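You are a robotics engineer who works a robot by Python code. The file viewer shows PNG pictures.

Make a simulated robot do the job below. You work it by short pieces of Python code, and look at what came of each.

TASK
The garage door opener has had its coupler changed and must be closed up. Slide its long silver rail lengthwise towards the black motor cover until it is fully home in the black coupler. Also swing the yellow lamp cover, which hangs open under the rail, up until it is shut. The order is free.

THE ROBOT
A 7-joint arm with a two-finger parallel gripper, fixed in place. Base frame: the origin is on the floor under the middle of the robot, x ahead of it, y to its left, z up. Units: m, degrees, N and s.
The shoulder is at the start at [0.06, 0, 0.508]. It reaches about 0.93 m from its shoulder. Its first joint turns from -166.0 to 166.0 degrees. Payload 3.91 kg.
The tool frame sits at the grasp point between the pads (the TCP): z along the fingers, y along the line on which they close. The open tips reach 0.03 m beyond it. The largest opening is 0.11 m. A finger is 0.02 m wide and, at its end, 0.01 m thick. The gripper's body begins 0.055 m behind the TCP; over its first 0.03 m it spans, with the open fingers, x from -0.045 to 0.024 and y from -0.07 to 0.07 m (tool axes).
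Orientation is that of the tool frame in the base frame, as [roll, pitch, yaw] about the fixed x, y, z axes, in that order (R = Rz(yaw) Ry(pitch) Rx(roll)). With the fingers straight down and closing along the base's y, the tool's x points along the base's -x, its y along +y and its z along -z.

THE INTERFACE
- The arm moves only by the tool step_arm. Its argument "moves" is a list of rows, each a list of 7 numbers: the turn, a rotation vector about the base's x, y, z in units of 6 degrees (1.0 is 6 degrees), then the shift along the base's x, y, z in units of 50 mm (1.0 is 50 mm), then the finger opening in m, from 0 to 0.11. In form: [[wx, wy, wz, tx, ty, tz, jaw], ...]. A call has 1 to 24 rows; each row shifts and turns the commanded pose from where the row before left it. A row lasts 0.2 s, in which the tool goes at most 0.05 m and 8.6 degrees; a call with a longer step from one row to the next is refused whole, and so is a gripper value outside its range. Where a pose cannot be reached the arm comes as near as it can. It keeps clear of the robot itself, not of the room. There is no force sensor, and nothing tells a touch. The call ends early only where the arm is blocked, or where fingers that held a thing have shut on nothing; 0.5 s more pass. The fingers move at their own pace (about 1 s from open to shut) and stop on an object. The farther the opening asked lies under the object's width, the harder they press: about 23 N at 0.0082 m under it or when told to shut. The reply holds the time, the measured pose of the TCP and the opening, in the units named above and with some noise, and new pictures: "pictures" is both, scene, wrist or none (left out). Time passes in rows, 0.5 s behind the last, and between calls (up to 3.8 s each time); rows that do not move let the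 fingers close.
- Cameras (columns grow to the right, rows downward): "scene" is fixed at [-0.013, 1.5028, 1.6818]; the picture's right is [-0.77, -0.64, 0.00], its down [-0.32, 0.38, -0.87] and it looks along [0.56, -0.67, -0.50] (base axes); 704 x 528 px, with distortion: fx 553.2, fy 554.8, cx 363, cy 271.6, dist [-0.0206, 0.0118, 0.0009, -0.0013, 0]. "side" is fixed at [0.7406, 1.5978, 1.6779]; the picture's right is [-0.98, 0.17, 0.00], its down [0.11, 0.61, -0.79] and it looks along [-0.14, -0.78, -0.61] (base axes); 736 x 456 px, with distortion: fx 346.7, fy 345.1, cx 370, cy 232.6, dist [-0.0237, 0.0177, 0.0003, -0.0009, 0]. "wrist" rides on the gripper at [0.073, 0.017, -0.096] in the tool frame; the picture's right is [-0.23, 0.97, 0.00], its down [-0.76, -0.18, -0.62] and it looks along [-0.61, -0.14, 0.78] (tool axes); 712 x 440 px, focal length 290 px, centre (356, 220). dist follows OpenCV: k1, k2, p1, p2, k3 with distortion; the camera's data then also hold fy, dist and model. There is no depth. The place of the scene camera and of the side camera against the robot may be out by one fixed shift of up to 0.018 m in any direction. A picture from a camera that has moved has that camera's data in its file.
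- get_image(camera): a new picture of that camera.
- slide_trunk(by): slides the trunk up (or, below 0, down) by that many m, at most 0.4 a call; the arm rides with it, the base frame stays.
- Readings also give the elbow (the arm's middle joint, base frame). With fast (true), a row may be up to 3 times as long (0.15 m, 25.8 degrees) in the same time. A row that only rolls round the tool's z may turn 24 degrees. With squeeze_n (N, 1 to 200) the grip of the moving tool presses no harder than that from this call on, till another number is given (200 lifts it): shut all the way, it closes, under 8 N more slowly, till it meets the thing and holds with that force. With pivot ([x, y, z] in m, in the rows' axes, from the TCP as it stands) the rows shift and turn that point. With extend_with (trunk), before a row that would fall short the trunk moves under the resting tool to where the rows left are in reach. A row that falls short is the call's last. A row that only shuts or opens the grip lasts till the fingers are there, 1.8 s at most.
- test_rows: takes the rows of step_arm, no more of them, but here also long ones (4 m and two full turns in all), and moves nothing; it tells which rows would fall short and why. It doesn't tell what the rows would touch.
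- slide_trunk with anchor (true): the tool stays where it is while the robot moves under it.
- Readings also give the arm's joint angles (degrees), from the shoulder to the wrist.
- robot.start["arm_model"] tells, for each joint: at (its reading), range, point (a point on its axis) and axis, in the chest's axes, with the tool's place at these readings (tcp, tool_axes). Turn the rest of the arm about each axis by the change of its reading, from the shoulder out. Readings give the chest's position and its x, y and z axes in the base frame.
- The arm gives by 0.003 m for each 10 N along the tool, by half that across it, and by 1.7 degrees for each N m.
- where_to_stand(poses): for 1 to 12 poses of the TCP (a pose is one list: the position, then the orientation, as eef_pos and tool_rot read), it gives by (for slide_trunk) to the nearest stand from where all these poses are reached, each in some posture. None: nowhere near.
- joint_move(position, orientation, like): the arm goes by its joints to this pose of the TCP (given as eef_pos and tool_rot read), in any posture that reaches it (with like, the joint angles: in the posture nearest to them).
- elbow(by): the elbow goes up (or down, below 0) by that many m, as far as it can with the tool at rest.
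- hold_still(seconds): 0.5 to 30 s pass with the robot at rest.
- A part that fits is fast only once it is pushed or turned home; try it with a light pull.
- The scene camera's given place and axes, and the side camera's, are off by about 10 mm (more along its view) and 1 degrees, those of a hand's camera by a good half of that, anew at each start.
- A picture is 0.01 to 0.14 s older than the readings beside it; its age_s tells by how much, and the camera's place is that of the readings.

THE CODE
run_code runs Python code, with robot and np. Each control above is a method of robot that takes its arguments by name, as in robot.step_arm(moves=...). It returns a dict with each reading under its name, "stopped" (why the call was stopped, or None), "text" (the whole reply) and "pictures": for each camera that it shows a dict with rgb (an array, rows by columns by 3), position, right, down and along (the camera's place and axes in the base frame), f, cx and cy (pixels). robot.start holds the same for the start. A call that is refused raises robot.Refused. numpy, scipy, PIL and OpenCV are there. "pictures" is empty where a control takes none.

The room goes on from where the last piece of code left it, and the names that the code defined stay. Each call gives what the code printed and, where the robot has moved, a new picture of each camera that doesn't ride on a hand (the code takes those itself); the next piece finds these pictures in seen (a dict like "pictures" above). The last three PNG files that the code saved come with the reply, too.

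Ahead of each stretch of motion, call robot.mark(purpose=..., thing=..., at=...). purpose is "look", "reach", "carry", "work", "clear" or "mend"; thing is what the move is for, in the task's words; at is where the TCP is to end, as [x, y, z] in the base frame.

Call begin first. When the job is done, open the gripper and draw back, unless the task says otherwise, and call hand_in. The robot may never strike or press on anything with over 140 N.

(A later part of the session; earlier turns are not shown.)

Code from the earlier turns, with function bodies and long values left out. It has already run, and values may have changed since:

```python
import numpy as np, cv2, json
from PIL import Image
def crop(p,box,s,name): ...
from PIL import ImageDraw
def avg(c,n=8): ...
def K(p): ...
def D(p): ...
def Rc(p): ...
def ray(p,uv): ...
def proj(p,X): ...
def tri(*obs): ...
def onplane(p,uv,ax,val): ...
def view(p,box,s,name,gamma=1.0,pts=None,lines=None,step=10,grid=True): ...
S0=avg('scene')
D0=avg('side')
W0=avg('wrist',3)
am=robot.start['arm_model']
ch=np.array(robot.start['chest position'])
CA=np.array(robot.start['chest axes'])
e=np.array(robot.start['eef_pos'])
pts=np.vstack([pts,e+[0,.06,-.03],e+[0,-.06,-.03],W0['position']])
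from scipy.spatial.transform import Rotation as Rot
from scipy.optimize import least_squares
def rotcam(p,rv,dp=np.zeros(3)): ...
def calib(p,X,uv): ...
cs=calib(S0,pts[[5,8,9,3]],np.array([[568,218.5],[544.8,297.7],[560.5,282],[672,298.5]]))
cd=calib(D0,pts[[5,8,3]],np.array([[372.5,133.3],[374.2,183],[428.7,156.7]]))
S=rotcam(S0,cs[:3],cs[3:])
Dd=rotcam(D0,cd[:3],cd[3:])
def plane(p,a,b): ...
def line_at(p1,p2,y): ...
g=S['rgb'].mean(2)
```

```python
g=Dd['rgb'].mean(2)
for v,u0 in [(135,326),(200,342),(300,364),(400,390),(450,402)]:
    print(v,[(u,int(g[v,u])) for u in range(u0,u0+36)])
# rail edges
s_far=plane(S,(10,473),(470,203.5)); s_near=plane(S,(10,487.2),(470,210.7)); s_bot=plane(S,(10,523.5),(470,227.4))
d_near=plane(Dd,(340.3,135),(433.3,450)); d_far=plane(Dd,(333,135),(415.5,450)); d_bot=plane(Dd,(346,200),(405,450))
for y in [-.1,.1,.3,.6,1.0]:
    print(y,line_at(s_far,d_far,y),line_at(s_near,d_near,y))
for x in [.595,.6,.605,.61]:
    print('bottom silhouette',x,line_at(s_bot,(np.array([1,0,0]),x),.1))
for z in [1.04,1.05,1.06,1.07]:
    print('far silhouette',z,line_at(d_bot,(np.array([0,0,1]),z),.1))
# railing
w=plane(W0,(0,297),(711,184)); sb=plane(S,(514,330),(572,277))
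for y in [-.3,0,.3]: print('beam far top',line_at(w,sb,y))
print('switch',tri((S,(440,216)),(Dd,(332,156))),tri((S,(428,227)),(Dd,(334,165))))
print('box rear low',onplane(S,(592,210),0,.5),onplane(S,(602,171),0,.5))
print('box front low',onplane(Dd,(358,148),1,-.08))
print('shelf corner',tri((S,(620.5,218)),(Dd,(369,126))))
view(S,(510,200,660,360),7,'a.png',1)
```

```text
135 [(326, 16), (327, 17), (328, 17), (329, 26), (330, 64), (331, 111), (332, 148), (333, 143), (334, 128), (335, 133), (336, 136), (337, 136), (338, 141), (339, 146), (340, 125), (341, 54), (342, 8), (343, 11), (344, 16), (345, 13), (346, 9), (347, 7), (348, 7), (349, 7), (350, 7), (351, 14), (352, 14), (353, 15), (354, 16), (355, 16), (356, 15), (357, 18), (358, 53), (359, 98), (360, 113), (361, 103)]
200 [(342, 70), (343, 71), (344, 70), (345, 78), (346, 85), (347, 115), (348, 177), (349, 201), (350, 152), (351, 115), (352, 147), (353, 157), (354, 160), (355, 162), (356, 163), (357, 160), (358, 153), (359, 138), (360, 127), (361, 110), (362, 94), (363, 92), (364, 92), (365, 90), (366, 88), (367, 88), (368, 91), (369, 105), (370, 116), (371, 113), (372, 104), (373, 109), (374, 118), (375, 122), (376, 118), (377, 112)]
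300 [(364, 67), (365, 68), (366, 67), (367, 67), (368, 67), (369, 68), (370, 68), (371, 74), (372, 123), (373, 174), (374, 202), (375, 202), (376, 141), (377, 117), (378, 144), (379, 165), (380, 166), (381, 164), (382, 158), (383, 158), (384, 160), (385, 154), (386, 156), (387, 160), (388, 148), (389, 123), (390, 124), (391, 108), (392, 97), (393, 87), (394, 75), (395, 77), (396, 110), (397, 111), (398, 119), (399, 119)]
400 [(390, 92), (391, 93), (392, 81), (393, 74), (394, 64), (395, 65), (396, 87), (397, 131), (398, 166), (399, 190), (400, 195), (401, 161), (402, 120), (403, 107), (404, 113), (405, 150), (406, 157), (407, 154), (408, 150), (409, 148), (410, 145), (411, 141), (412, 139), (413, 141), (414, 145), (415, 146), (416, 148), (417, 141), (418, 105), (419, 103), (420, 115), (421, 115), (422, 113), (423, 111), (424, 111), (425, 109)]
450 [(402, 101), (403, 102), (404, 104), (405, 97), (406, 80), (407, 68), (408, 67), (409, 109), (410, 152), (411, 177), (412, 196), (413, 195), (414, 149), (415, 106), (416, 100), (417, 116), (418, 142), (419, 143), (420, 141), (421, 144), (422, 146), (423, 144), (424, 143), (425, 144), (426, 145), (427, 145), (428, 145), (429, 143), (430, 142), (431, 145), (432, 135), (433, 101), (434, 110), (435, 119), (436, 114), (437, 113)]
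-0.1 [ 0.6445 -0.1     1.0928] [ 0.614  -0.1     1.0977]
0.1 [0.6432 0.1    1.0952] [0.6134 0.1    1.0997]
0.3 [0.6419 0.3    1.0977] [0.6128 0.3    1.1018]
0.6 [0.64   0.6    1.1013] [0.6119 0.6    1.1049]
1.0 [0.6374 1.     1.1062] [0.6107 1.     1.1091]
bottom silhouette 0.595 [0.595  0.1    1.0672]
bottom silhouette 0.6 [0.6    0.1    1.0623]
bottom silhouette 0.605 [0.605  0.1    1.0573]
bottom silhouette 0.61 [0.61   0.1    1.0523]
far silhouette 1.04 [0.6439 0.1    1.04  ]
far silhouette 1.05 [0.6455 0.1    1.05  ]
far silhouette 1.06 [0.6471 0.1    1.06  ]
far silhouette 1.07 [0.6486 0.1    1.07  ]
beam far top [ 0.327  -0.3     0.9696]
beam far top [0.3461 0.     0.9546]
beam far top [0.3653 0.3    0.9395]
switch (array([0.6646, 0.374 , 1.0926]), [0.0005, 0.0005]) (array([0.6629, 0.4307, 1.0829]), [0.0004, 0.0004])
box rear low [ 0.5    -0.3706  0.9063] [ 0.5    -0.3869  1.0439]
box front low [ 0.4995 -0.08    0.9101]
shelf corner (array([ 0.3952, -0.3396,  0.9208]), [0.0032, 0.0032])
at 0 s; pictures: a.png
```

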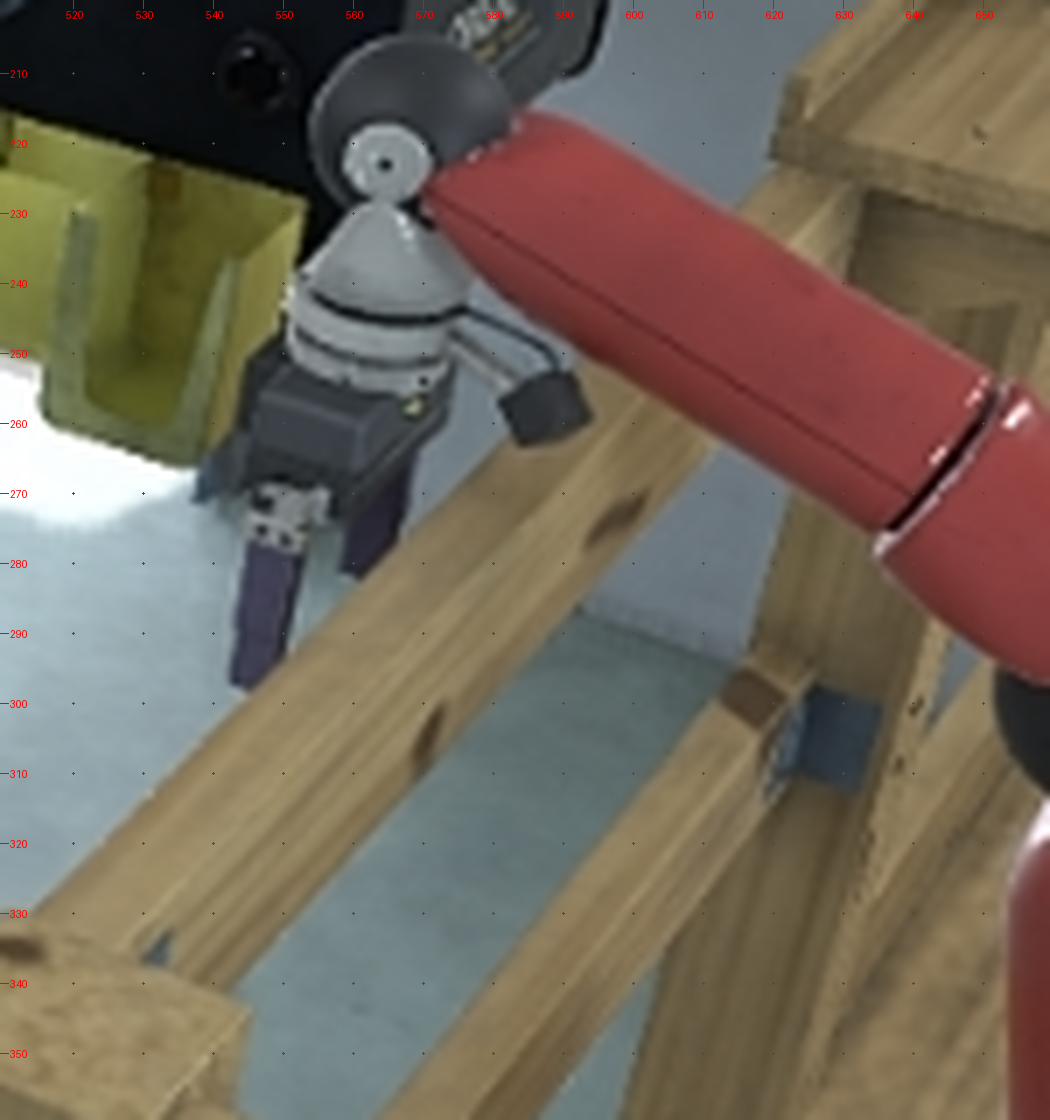

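```python
for x in [.39,.4,.41,.42]:
    X=(np.array([1,0,0]),x)
    print(x,line_at(w,X,.06),line_at(sb,X,.06),line_at(sb,X,.4))
print('knot',tri((S,(512,335)),(Dd,(407.5,204.5))))
print('post near front',tri((S,(529,362.5)),(Dd,(429.5,212))))
bx=lambda x,z,y0=-.35,y1=.45:([x,y0,z],[x,y1,z])
L=[bx(.405,.89),bx(.345,.89),bx(.405,.82)]
def contrast(p,lo,hi):
    q=dict(p);q['rgb']=(p['rgb']-lo)/(hi-lo)*255;return q
view(contrast(Dd,40,180),(355,115,445,230),9,'a.png',1,grid=False)
view(contrast(Dd,40,180),(355,115,445,230),9,'b.png',1,lines=L)
view(S,(490,200,660,370),6,'c.png',1,lines=L+[bx(.345,.82)])
```

```text
0.39 [0.39   0.06   0.9069] [0.39   0.06   0.8811] [0.39   0.4    0.9023]
0.4 [0.4    0.06   0.8958] [0.4    0.06   0.8635] [0.4    0.4    0.8847]
0.41 [0.41   0.06   0.8847] [0.41   0.06   0.8459] [0.41   0.4    0.8671]
0.42 [0.42   0.06   0.8735] [0.42   0.06   0.8283] [0.42   0.4    0.8495]
knot (array([0.383 , 0.4796, 0.9083]), [0.0006, 0.0006])
post near front (array([0.3104, 0.5419, 0.9048]), [0.0002, 0.0002])
at 0 s; pictures: a.png, b.png, c.png
```

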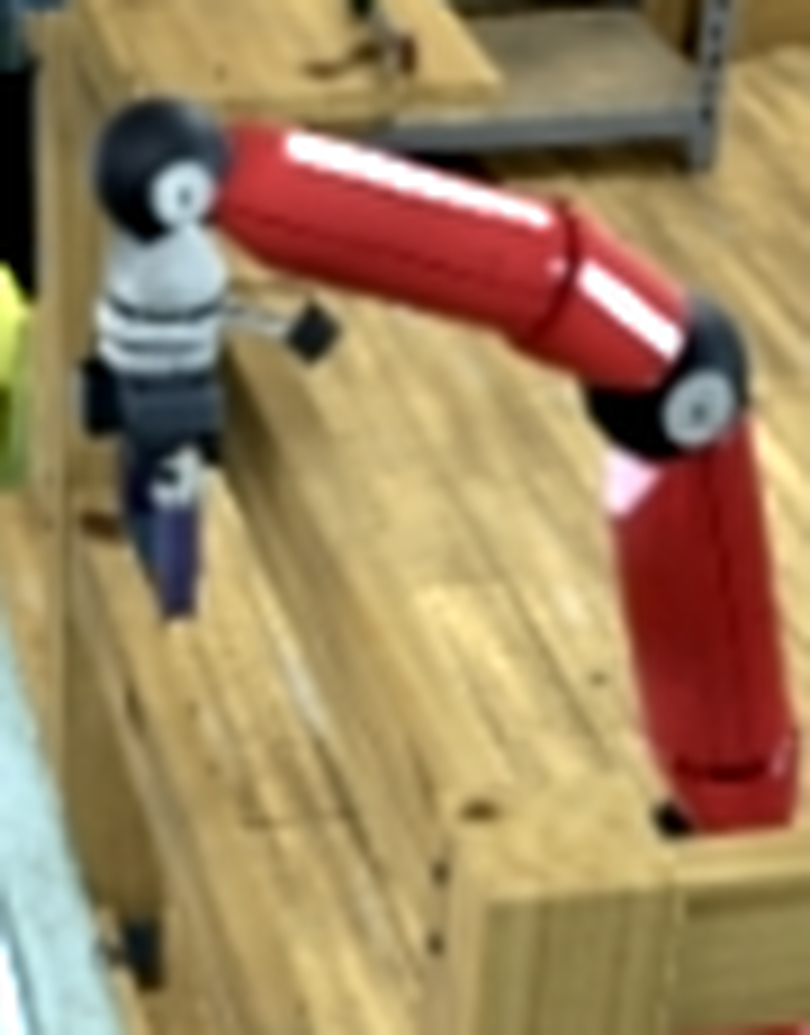

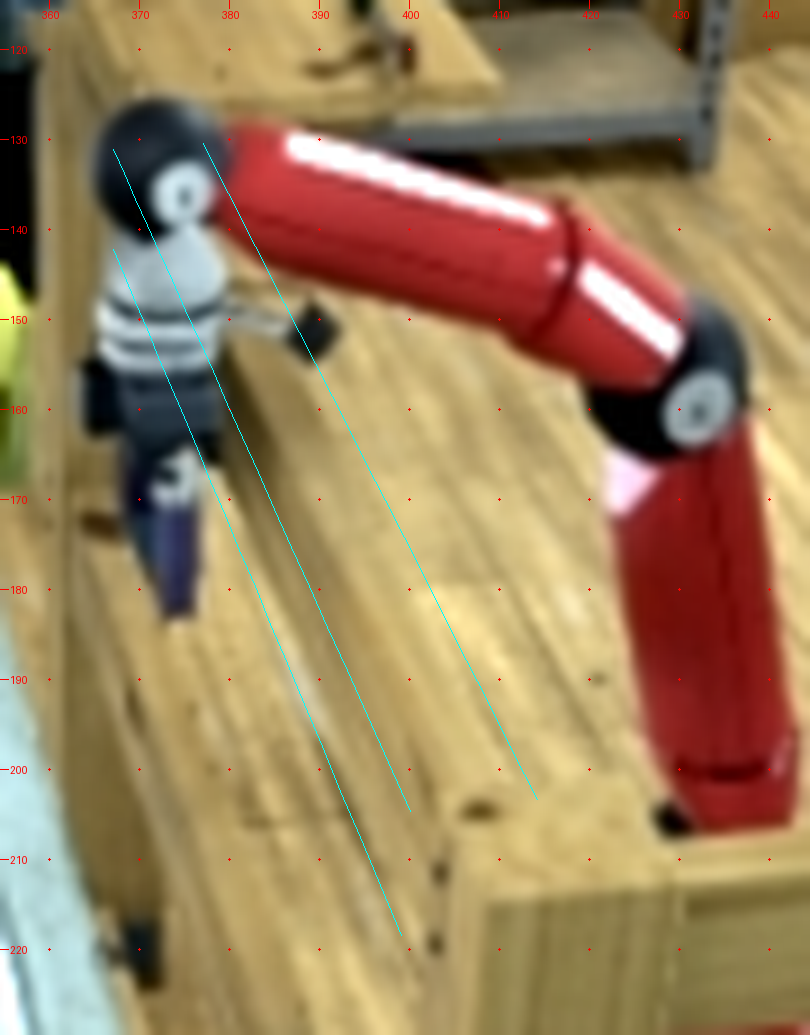

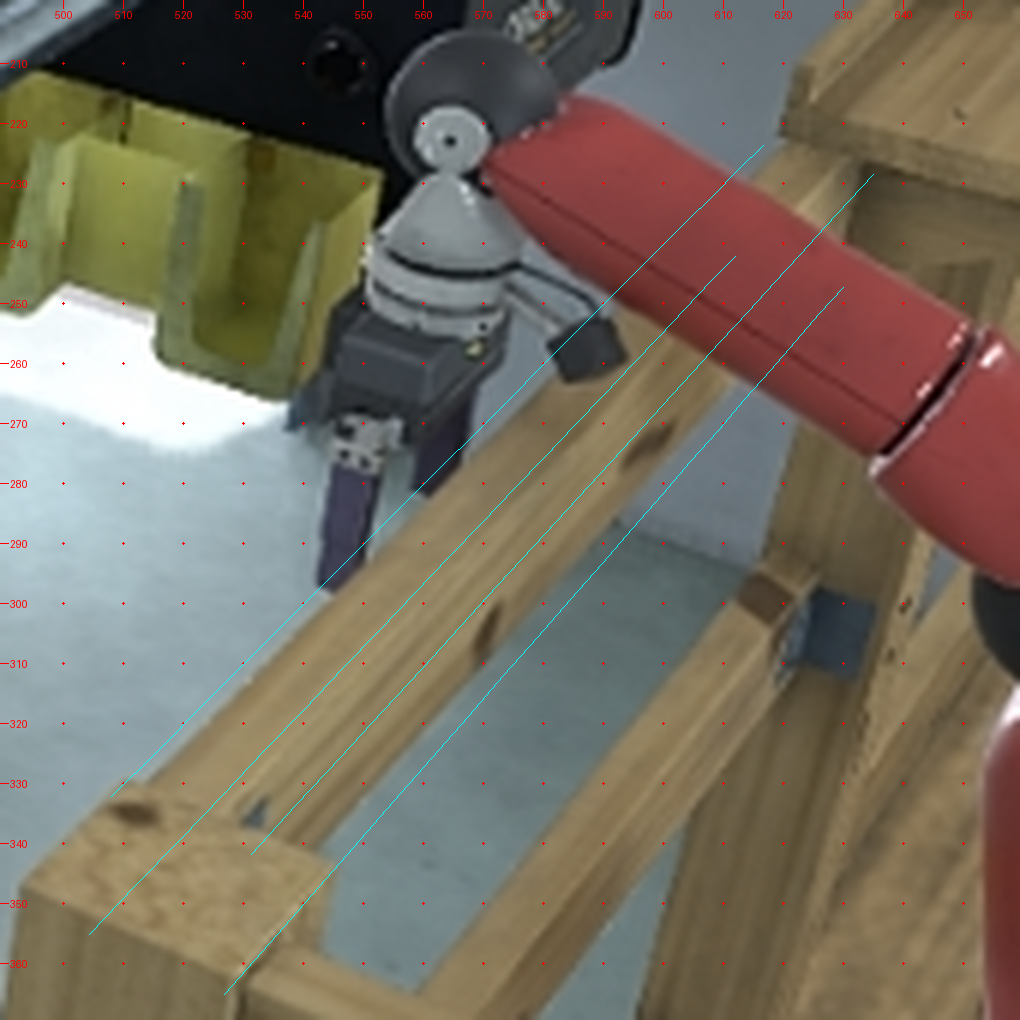

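```python
from scipy.interpolate import PchipInterpolator as PC
print('cam housing',tri((S,(587.5,257.5)),(Dd,(389,151.5))))
def Rof(r): return Rot.from_euler('xyz',r['tool_rot'],degrees=True).as_matrix()
Rx=lambda a:Rot.from_euler('x',a,degrees=True).as_matrix()
Ry=lambda a:Rot.from_euler('y',a,degrees=True).as_matrix()
Rz=lambda a:Rot.from_euler('z',a,degrees=True).as_matrix()
RH=np.array([[0,0,1],[0,1,0],[-1,0,0.]])  # pointing +x, camera below
def ori(phi,roll,yaw=0): return Rz(yaw)@Ry(phi)@Rx(roll)@RH
def boxpts(lo,hi,h=.006):
    ax=[np.linspace(l,u,max(2,int(np.ceil((u-l)/h))+1)) for l,u in zip(lo,hi)]
    G=np.stack(np.meshgrid(*ax,indexing='ij'),-1).reshape(-1,3)
    return G[(np.isclose(G,lo)|np.isclose(G,hi)).any(1)]
sph=np.random.RandomState(0).randn(200,3);sph/=np.linalg.norm(sph,axis=1)[:,None]
cyl=np.array([[.038*np.cos(t),.038*np.sin(t),z] for t in np.linspace(0,6.283,30) for z in np.linspace(-.2,-.105,12)])
BODY={'body':np.vstack([boxpts([-.024,-.058,-.105],[.024,.058,-.055]),boxpts([-.045,-.04,-.105],[0,.04,-.055])]),
 'wrist':np.vstack([cyl,sph*.042+[0,0,-.205]]),
 'cam':np.vstack([sph*.02+[.083,.019,-.11],np.linspace([.035,.008,-.135],[.083,.019,-.12],8)])}
def hand(j):
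    d=dict(BODY)
    for s,n in [(1,'f+'),(-1,'f-')]:
        d[n]=np.vstack([boxpts([-.01,j/2,-.035],[.01,j/2+.01,.03],.004),boxpts([-.013,j/2,-.055],[.013,j/2+.015,-.035])])*[1,s,1]
    return d
def sdbox(Pt,lo,hi):
    q=np.abs(Pt-(np.array(lo)+hi)/2)-(np.array(hi)-lo)/2
    return np.linalg.norm(np.maximum(q,0),axis=1)+np.minimum(q.max(1),0)
OB={'beam':([.355,-.4,.81],[.40,.5,.90]),'box':([.5,-.39,.908],[.735,-.08,1.047]),'rail':([.601,-.15,1.05],[.652,2,1.098]),'cover':([.512,-.068,.833],[.745,.025,.95])}
def clear(p,R,j,thr=.03):
    out={}
    for n,Q in hand(j).items():
        W=Q@R.T+p
        for o,(lo,hi) in OB.items():
            d=sdbox(W,lo,hi).min()
            if d<thr: out[n+'/'+o]=round(float(d),3)
    return out
def rows(p0,R0,poses):
    out=[]
    for p,R,j in poses:
        w=np.degrees(Rot.from_matrix(R@R0.T).as_rotvec())/6; t=(np.array(p)-p0)/.05
        out.append([*map(float,w),*map(float,t),float(j)]); p0,R0=np.array(p),R
    return out
p0=np.array(robot.start['eef_pos']);R0=Rof(robot.start)
# keys: row, wrist xyz, phi, roll
keys=np.array([[0,.4466,.0455,1.0356,90,0],[3,.425,.06,1.105,80,0],[6,.385,.10,1.125,60,-8],[11,.35,.16,1.11,30,-37],[18,.338,.19,1.075,0,-84],[19,.345,.19,1.075,0,-90]])
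f=PC(keys[:,0],keys[:,1:]);path1=[]
for i in range(1,20):
    k=f(i);R=ori(k[3],k[4]);p=k[:3]+.205*R[:,2];path1.append((p,R,.11))
rw=rows(p0,R0,path1)
for (p,R,j),r in zip(path1,rw): print(p,round(np.linalg.norm(r[:3])*6,1),round(np.linalg.norm(r[3:6])*.05,3),clear(p,R,j))
t=robot.test_rows(moves=rw+[[0,0,0,.7,0,0,.11]]*2);print(t)
```

```text
cam housing (array([0.3663, 0.059 , 0.944 ]), [0.0002, 0.0002])
[0.4496 0.0479 0.8604] 2.5 0.03 {'body/beam': 0.027, 'body/cover': 0.02}
[0.4546 0.0532 0.8854] 3.5 0.026 {'body/cover': 0.018}
[0.4606 0.06   0.9031] 4.2 0.02 {'body/cover': 0.022}
[0.4682 0.0707 0.9175] 5.9 0.019 {'f-/cover': 0.025}
[0.4775 0.0856 0.9334] 7.9 0.024 {'f-/cover': 0.009}
[0.4875 0.1    0.9475] 7.9 0.022 {'f-/cover': 0.011}
[0.4974 0.1133 0.959 ] 7.7 0.02 {'f-/cover': 0.023}
[0.5063 0.1271 0.9708] 8.4 0.02 {}
[0.5142 0.1403 0.983 ] 8.8 0.02 {}
[0.5212 0.1516 0.9954] 8.8 0.018 {}
[0.5275 0.16   1.0075] 8.3 0.016 {'f-/rail': 0.029}
[0.5336 0.1664 1.0199] 8.3 0.015 {'f-/rail': 0.019}
[0.5387 0.1726 1.0329] 8.8 0.015 {'f-/rail': 0.016}
[0.542  0.1782 1.0456] 8.9 0.014 {'f-/rail': 0.016}
[0.5436 0.183  1.0572] 8.7 0.013 {'f-/rail': 0.021}
[0.5437 0.1867 1.0665] 8.1 0.01 {'f-/rail': 0.028}
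[0.5433 0.1891 1.0728] 7.3 0.007 {}
[0.543 0.19  1.075] 6.5 0.002 {}
[0.55  0.19  1.075] 6.0 0.007 {}
{'stopped': None, 'text': 'would fall short: row 2, 3 (row 2: joint 6 at its end (1 is at the shoulder); short by 0.018 m and 2.0 degrees; another posture of the arm reaches the last pose; with extend_with the robot looks for a place from which the rows are in reach)', 'would fall short': 'row 2, 3 (row 2: joint 6 at its end (1 is at the shoulder); short by 0.018 m and 2.0 degrees; another posture of the arm reaches the last pose; with extend_with the robot looks for a place from which the rows are in reach)', 'pictures': {}}
at 0 s; pictures: scene, side
```

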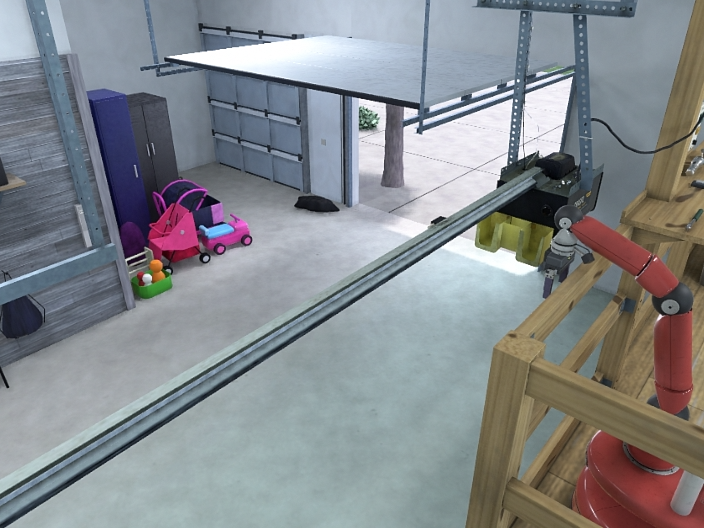

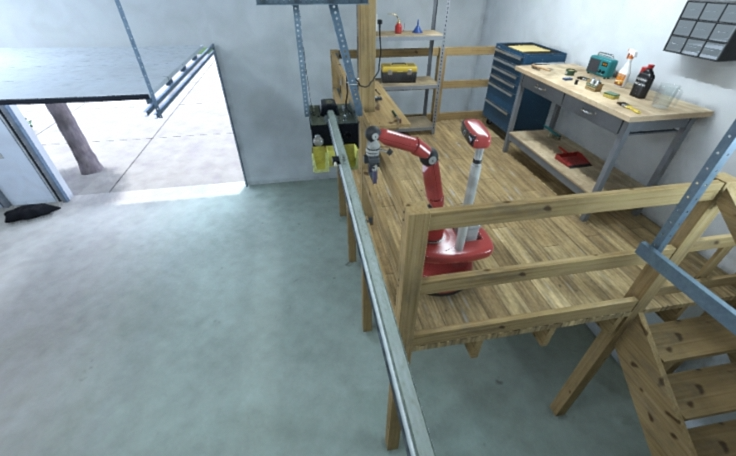

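```python
q0=np.array(am['at']);AP=np.array(am['point']);AX=np.array(am['axis']);RG=np.array(am['range'])
def fk(q,chest):
    R=np.eye(3);t=np.zeros(3);J=[]
    for i in range(7):
        J.append(R@AP[i]+t)
        Ri=Rot.from_rotvec(AX[i]/np.linalg.norm(AX[i])*np.radians(q[i]-q0[i])).as_matrix()
        t=t+R@(AP[i]-Ri@AP[i]);R=R@Ri
    return (R@am['tcp']+t)@CA+chest,CA.T@R@np.array(am['tool_axes']).T,np.array(J)@CA+chest
def ik(p,R,q,chest):
    def f(v):
        a,B,_=fk(v,chest);return np.r_[(a-p)*1000,np.degrees(Rot.from_matrix(B@R.T).as_rotvec())*3,(v-q)*.02]
    r=least_squares(f,np.clip(q,RG[:,0]+.1,RG[:,1]-.1),bounds=RG.T);return r.x,np.linalg.norm(r.fun[:6])
def armclear(q,chest):
    J=fk(q,chest)[2];Q=np.vstack([np.linspace(J[i],J[i+1],15) for i in (2,3,4)])
    return round(sdbox(Q,*OB['beam']).min()-.045,3)
chU=ch+[0,0,.10];q=q0.copy()
seq=[(np.array([.50,.14,.99]),ori(45,-30)),([.55,.19,1.075],ori(0,-90)),([.62,.19,1.075],ori(0,-90)),([.62,.13,1.075],ori(0,-90)),([.53,.11,1.075],ori(0,-100)),([.47,.03,1.0],ori(25,-140)),([.47,-.02,.93],ori(42,-175)),([.513,-.02,.878],ori(42,-175))]
H=np.array([0,-.07,.94])
for th,ph in [(30,38),(60,28),(90,15)]:
    R=Rx(th)@ori(ph,-175);tip=H+Rx(th)@np.array([.538,.05,-.08]);seq.append((tip-.03*R[:,2],R))
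for p,R in seq:
    q,e_=ik(np.array(p),R,q,chU);print(np.array(p),q.round(0),round(e_,1),armclear(q,chU),clear(np.array(p),R,.11))
print(robot.where_to_stand(poses=[[*map(float,p),*map(float,Rot.from_matrix(R).as_euler('xyz',degrees=True))] for p,R in seq]))
```

```text
[0.5  0.14 0.99] [-12.  -4.  12.  74. -17.  68.  -5.] 0.0 0.174 {}
[0.55  0.19  1.075] [-14.  -5.  18.  86. -74.  33. -17.] 0.0 0.129 {}
[0.62  0.19  1.075] [-13.   5.  17.  75. -74.  31. -20.] 0.0 0.115 {}
[0.62  0.13  1.075] [ -8.   1.  13.  80. -66.  22. -25.] 0.0 0.117 {}
[0.53  0.11  1.075] [-11. -13.   9.  94. -63.  22. -37.] 0.0 0.133 {}
[0.47 0.03 1.  ] [ -43.  -24.  -20.   98.  -38.   45. -108.] 0.0 0.155 {'f+/cover': 0.029}
[ 0.47 -0.02  0.93] [ -59.  -27.  -37.   99.  -35.   58. -150.] 0.0 0.126 {'f+/box': 0.005, 'f+/cover': 0.018, 'f-/cover': 0.013}
[ 0.513 -0.02   0.878] [ -61.  -22.  -46.  103.  -33.   47. -151.] 0.0 0.07 {'body/beam': 0.011, 'body/box': 0.015, 'body/cover': 0.021, 'wrist/beam': 0.022, 'cam/box': 0.017, 'f+/box': 0.008, 'f+/cover': 0.006, 'f-/cover': 0.009}
[0.5144 0.0041 0.9117] [ -68.  -29.  -50.  103.  -20.   39. -142.] 0.0 0.075 {'body/beam': 0.015, 'body/box': 0.019, 'body/cover': 0.027, 'cam/box': 0.002, 'f+/box': 0.015, 'f+/cover': -0.029, 'f-/cover': 0.017}
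[0.5115 0.0121 0.9503] [ -63.  -33.  -47.  109.   -9.   19. -127.] 0.0 0.057 {'body/beam': 0.015, 'cam/box': 0.028, 'f+/cover': -0.028}
[0.509  0.0022 0.99  ] [ -48.  -29.  -36.  113.    8.    1. -110.] 0.0 0.055 {'f+/cover': -0.02}
{'stopped': None, 'text': 'by: 0.1', 'by': 0.1, 'pictures': {}}
at 0 s; pictures: scene, side
```

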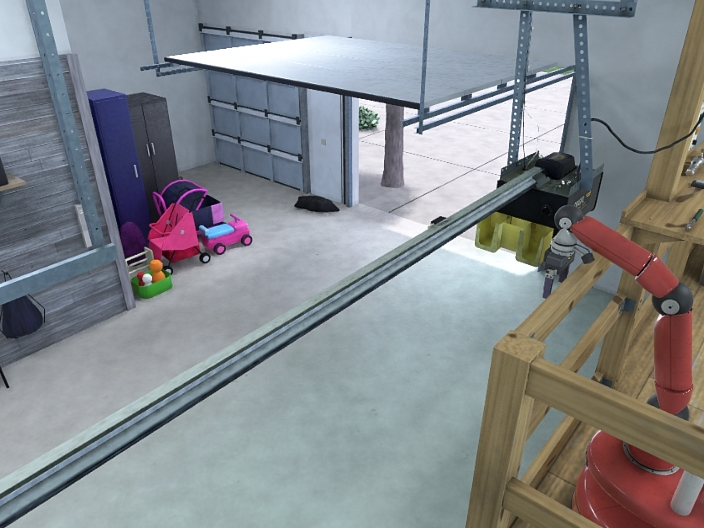

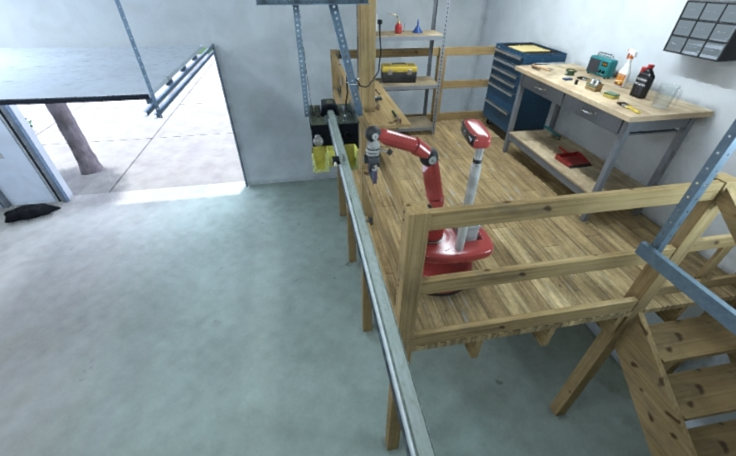

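```python
robot.mark(purpose='reach',thing='long silver rail',at=[0.622,0.19,1.075])
r=robot.slide_trunk(by=0.10);print(r['text'])
def cal(p,c):return rotcam(p,c[:3],c[3:])
r1=r;W1=avg('wrist',4);S1=avg('scene',6);D1=avg('side',6)
view(W1,(0,0,712,440),2,'a.png',.7,step=50)
view(cal(S1,cs),(460,140,620,310),7,'b.png',.6)
view(cal(D1,cd),(295,90,405,200),10,'c.png',.6)
```

```text
t: 1.8
eef_pos: [0.4481, 0.0456, 0.931]
tool_rot: [-179.8, -0.1, 180.0]
opening: 0.1101
joint angles: [-4.3, 6.5, 2.8, 62.5, -0.4, 111.1, 7.0]
elbow: [0.1398, 0.0073, 0.9775]
trunk travel left (down, up): [-0.163, 0.027]
chest position: [0.0016, 0.0008, 0.6087]
chest axes: [[1.0, 0.0, -0.0015], [0.0, 1.0, -0.0013], [0.0015, 0.0013, 1.0]]
at 2 s; pictures: scene, side, a.png, b.png, c.png
```

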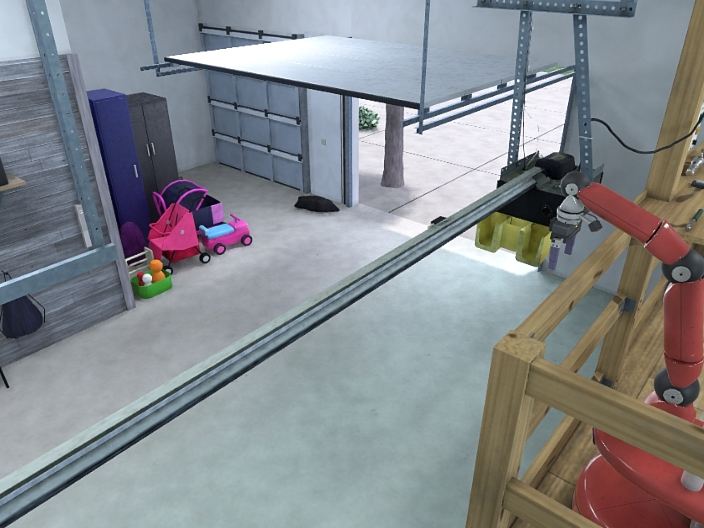

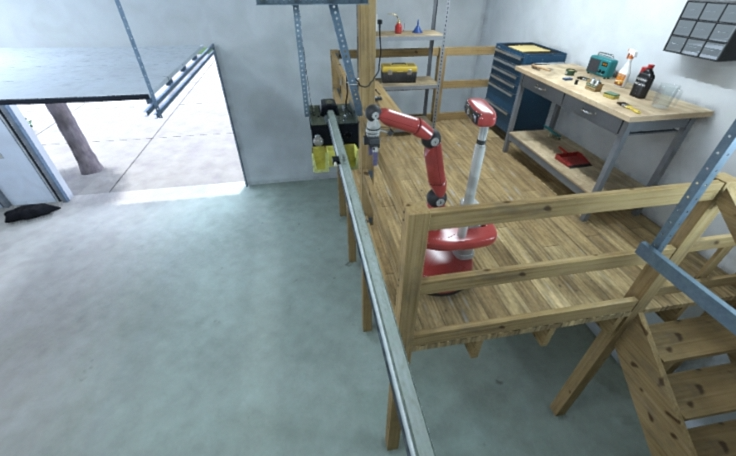

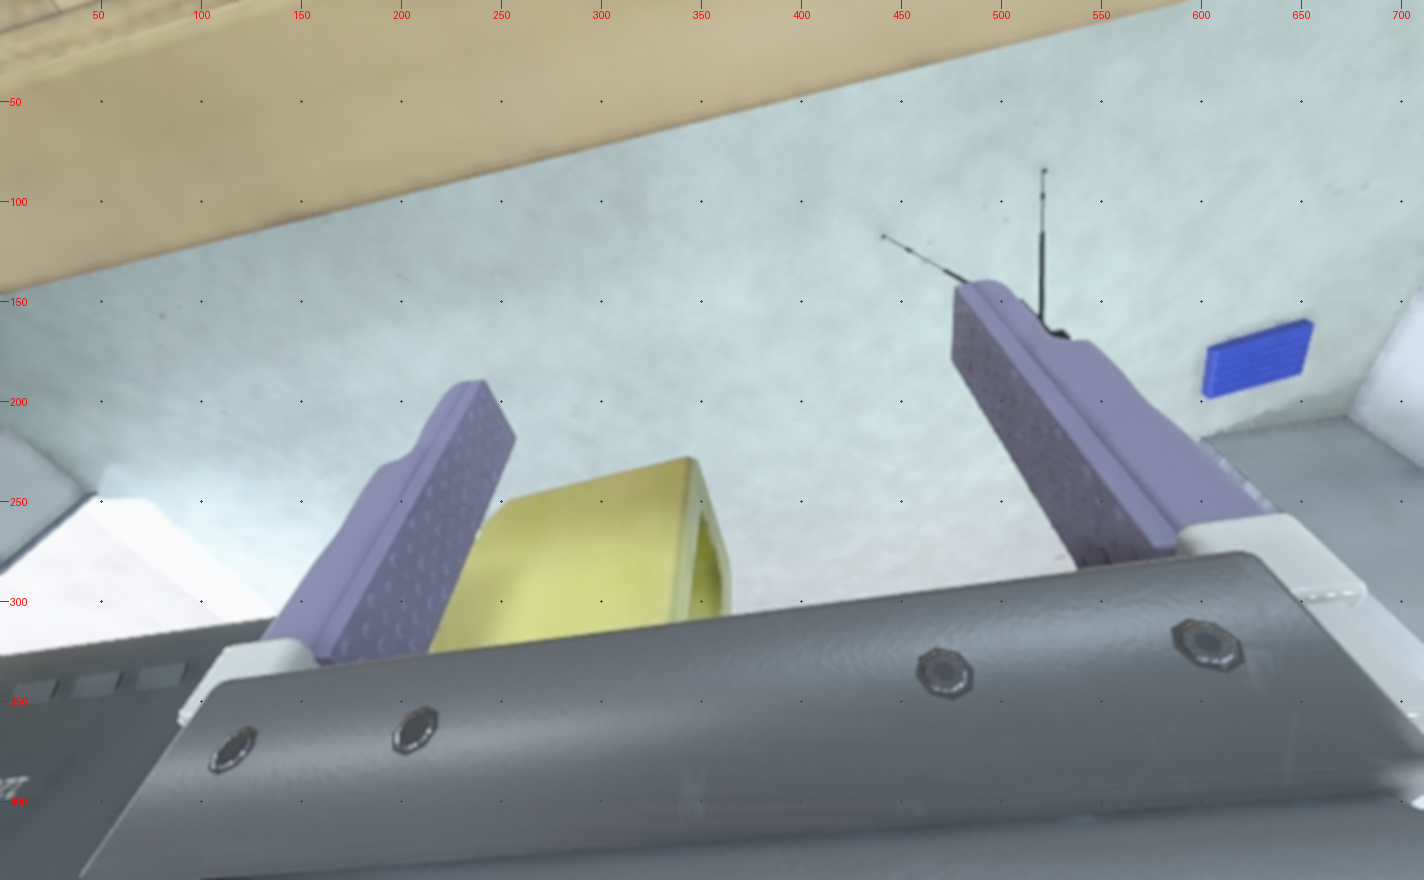

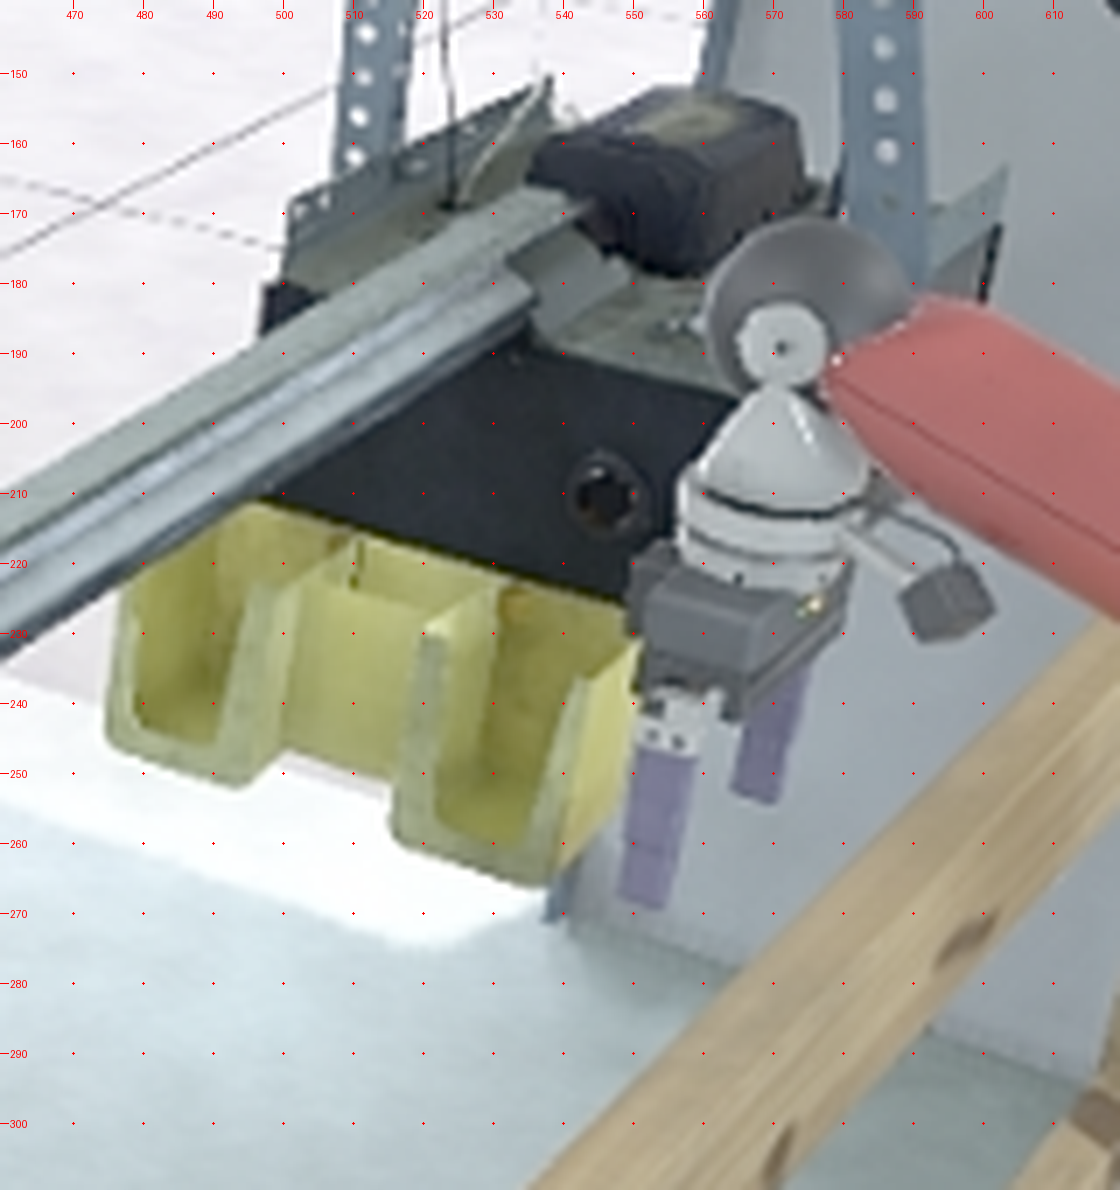

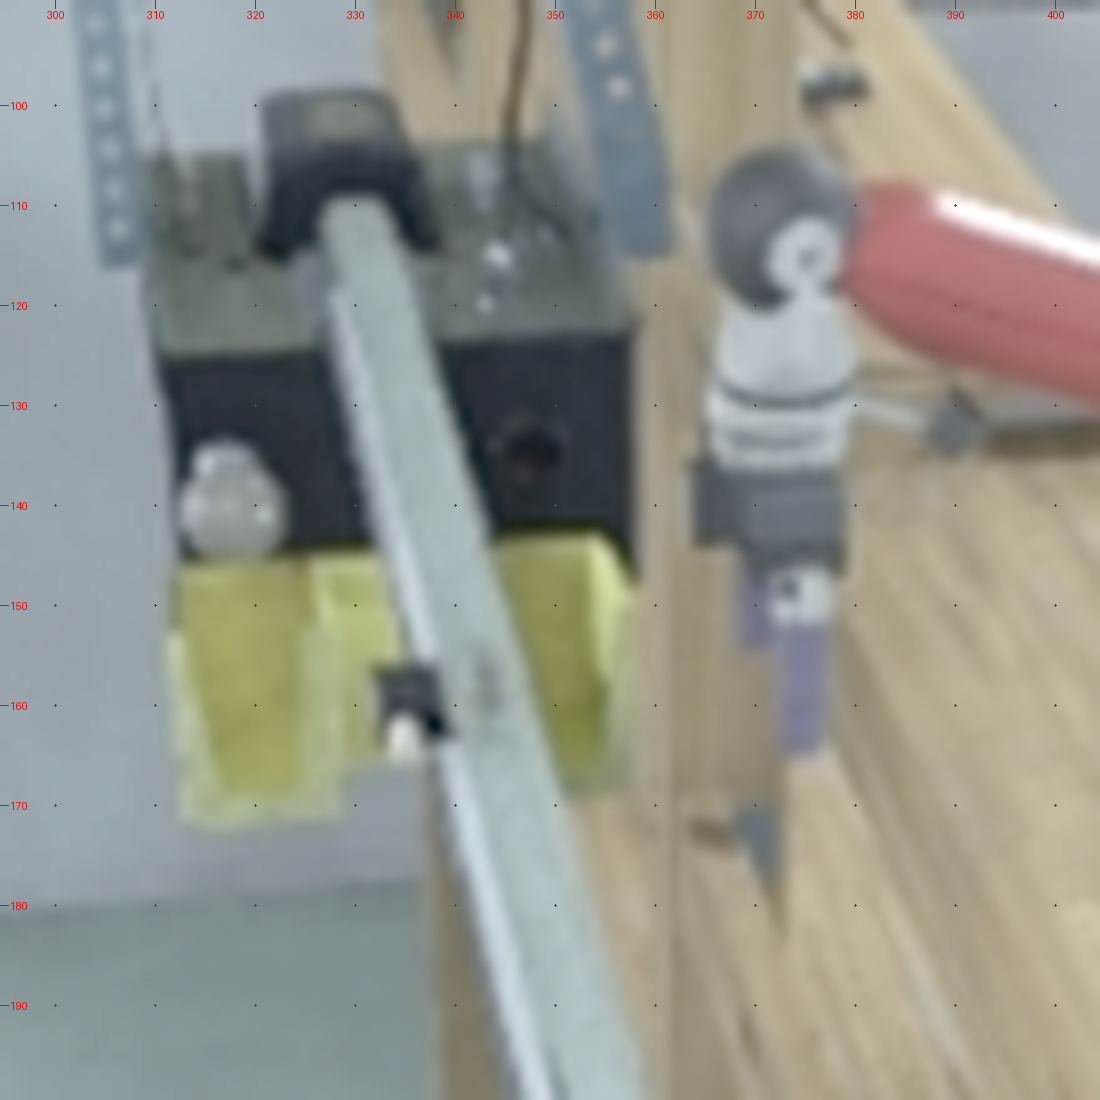

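```python
w1=plane(W1,(0,146),(588,0))
for y in [-.1,0,.06,.15]: print('beam',line_at(w,w1,y))
print('cover corner',tri((W1,(345,228)),(S,(538,266.5)),(Dd,(357,168.5))))
print('cover back corner',onplane(W1,(253,249),0,.517),onplane(W1,(240,261),0,.517))
bl=plane(W1,(0,327),(137,309))
for y in [-.08,-.15]: print('box low edge',line_at(bl,(np.array([1,0,0]),.5),y))
p1=np.array(r1['eef_pos']);R1=Rof(r1)
tipsT=np.array([[.01,-.055,.03],[-.01,-.055,.03],[.01,.055,.03],[-.01,.055,.03]])
print(proj(W1,tipsT@R1.T+p1),'seen (242,189),(257,218),(477,142),(476,178)')
print('cam in tool',R1.T@(W1['position']-p1))
wr=p1-.205*R1[:,2]
keys=np.array([[0,*wr,90,0],[4,.36,.06,1.135,60,-4],[11,.315,.14,1.11,25,-42],[18,.345,.19,1.075,0,-90]])
f=PC(keys[:,0],keys[:,1:]);path1=[]
for i in range(1,19):
    k=f(i);R=ori(k[3],k[4]);p=k[:3]+.205*R[:,2];path1.append((p,R,.11))
rw=rows(p1,R1,path1)
for (p,R,j),r in zip(path1,rw): print(p,round(np.linalg.norm(r[:3])*6,1),round(np.linalg.norm(r[3:6])*.05,3),clear(p,R,j))
print(robot.test_rows(moves=rw+[[0,0,0,.7,0,0,.11]]*2)['text'])
```

```text
beam [ 0.3932 -0.1     0.9   ]
beam [0.3945 0.     0.9007]
beam [0.3953 0.06   0.9011]
beam [0.3964 0.15   0.9017]
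cover corner (array([0.5185, 0.0208, 0.8451]), [0.0021, 0.0041, 0.0025])
cover back corner [ 0.517  -0.0539  0.8555] [ 0.517  -0.0614  0.8672]
box low edge [ 0.5    -0.08    0.9157]
box low edge [ 0.5    -0.15    0.9139]
[[239.2751 187.7148]
 [256.671  218.2583]
 [464.6081 139.747 ]
 [464.6875 177.7345]] seen (242,189),(257,218),(477,142),(476,178)
cam in tool [ 0.0726  0.0197 -0.094 ]
[0.4504 0.0478 0.9331] 8.4 0.004 {}
[0.4526 0.0509 0.9388] 7.9 0.007 {}
[0.4561 0.0551 0.9473] 7.4 0.01 {}
[0.4625 0.06   0.9575] 6.7 0.013 {'f-/cover': 0.022}
[0.4701 0.067  0.9678] 6.4 0.015 {'f-/cover': 0.011}
[0.4761 0.0774 0.9777] 6.9 0.016 {'f-/cover': 0.015}
[0.4812 0.0899 0.9872] 7.5 0.017 {'f-/cover': 0.023}
[0.4857 0.1036 0.9964] 7.9 0.017 {}
[0.4902 0.1172 1.0053] 8.1 0.017 {}
[0.4951 0.1297 1.0142] 8.0 0.016 {}
[0.5008 0.14   1.0234] 7.7 0.015 {}
[0.507  0.1486 1.0326] 7.4 0.014 {}
[0.5131 0.1568 1.0413] 7.5 0.014 {}
[0.5193 0.1646 1.0496] 7.7 0.013 {}
[0.5259 0.1719 1.0572] 7.8 0.012 {}
[0.533  0.1786 1.064 ] 7.9 0.012 {}
[0.541  0.1846 1.07  ] 8.0 0.012 {}
[0.55  0.19  1.075] 8.0 0.012 {}
every row is in reach
at 2 s; pictures: scene, side
```

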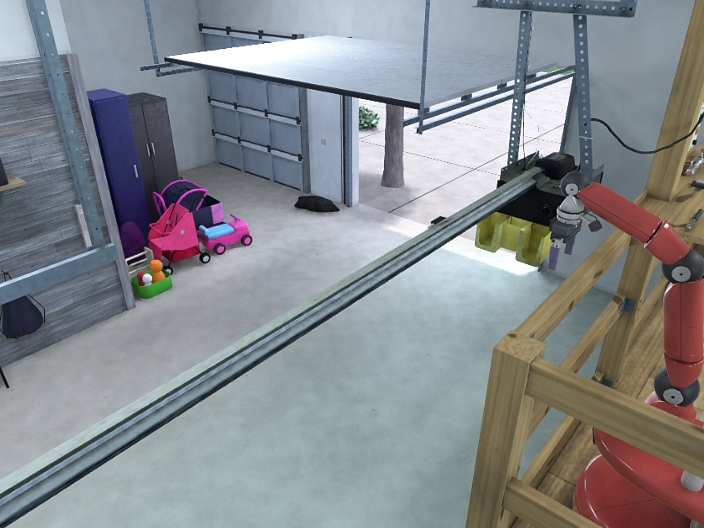

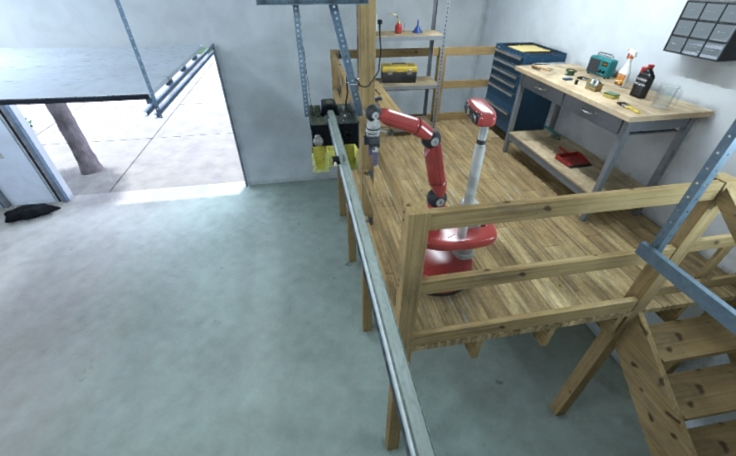

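```python
OB['beam']=([.355,-.4,.81],[.397,.5,.902])
def lerp(pa,Ra,pb,Rb,n,ja=.11,jb=.11):
    w=Rot.from_matrix(Rb@Ra.T).as_rotvec()
    return [(np.array(pa)+(np.array(pb)-pa)*i/n,Rot.from_rotvec(w*i/n).as_matrix()@Ra,ja+(jb-ja)*i/n) for i in range(1,n+1)]
pa=lerp(p1,R1,[.445,-.015,.96],ori(52,0),5)
for p,R,j in pa: print(p,clear(p,R,j,.04))
rw=rows(p1,R1,pa);t=robot.test_rows(moves=rw);print(t['text'])
if t['text'].startswith('every'):
    robot.mark(purpose='reach',thing='yellow lamp cover',at=[0.515,-0.02,0.885])
    r2=robot.step_arm(moves=rw);print(r2['text'])
    W2=avg('wrist',4);S2=avg('scene',6);D2=avg('side',6)
    view(W2,(0,0,712,440),2,'a.png',.7,step=50)
    view(cal(S2,cs),(460,140,650,310),6,'b.png',.6)
    view(cal(D2,cd),(295,90,415,200),9,'c.png',.6)
```

```text
[0.4475 0.0335 0.9368] {}
[0.4469 0.0214 0.9426] {}
[0.4462 0.0092 0.9484] {}
[ 0.4456 -0.0029  0.9542] {'f-/box': 0.033}
[ 0.445 -0.015  0.96 ] {'f-/box': 0.029}
every row is in reach
t: 3.2
eef_pos: [0.4433, -0.0159, 0.9595]
tool_rot: [-180.0, 37.9, -179.8]
opening: 0.1101
joint angles: [-0.5, -15.2, -2.9, 87.5, 1.0, 69.8, -2.8]
elbow: [0.0022, -0.0023, 0.9802]
joints allow a turn about the tool's z of: [190.0, -180.0]
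trunk travel left (down, up): [-0.163, 0.027]
chest position: [0.0005, 0.001, 0.6083]
chest axes: [[1.0, 0.0, -0.0003], [0.0, 1.0, -0.001], [0.0003, 0.001, 1.0]]
at 3 s; pictures: scene, side, a.png, b.png, c.png
```

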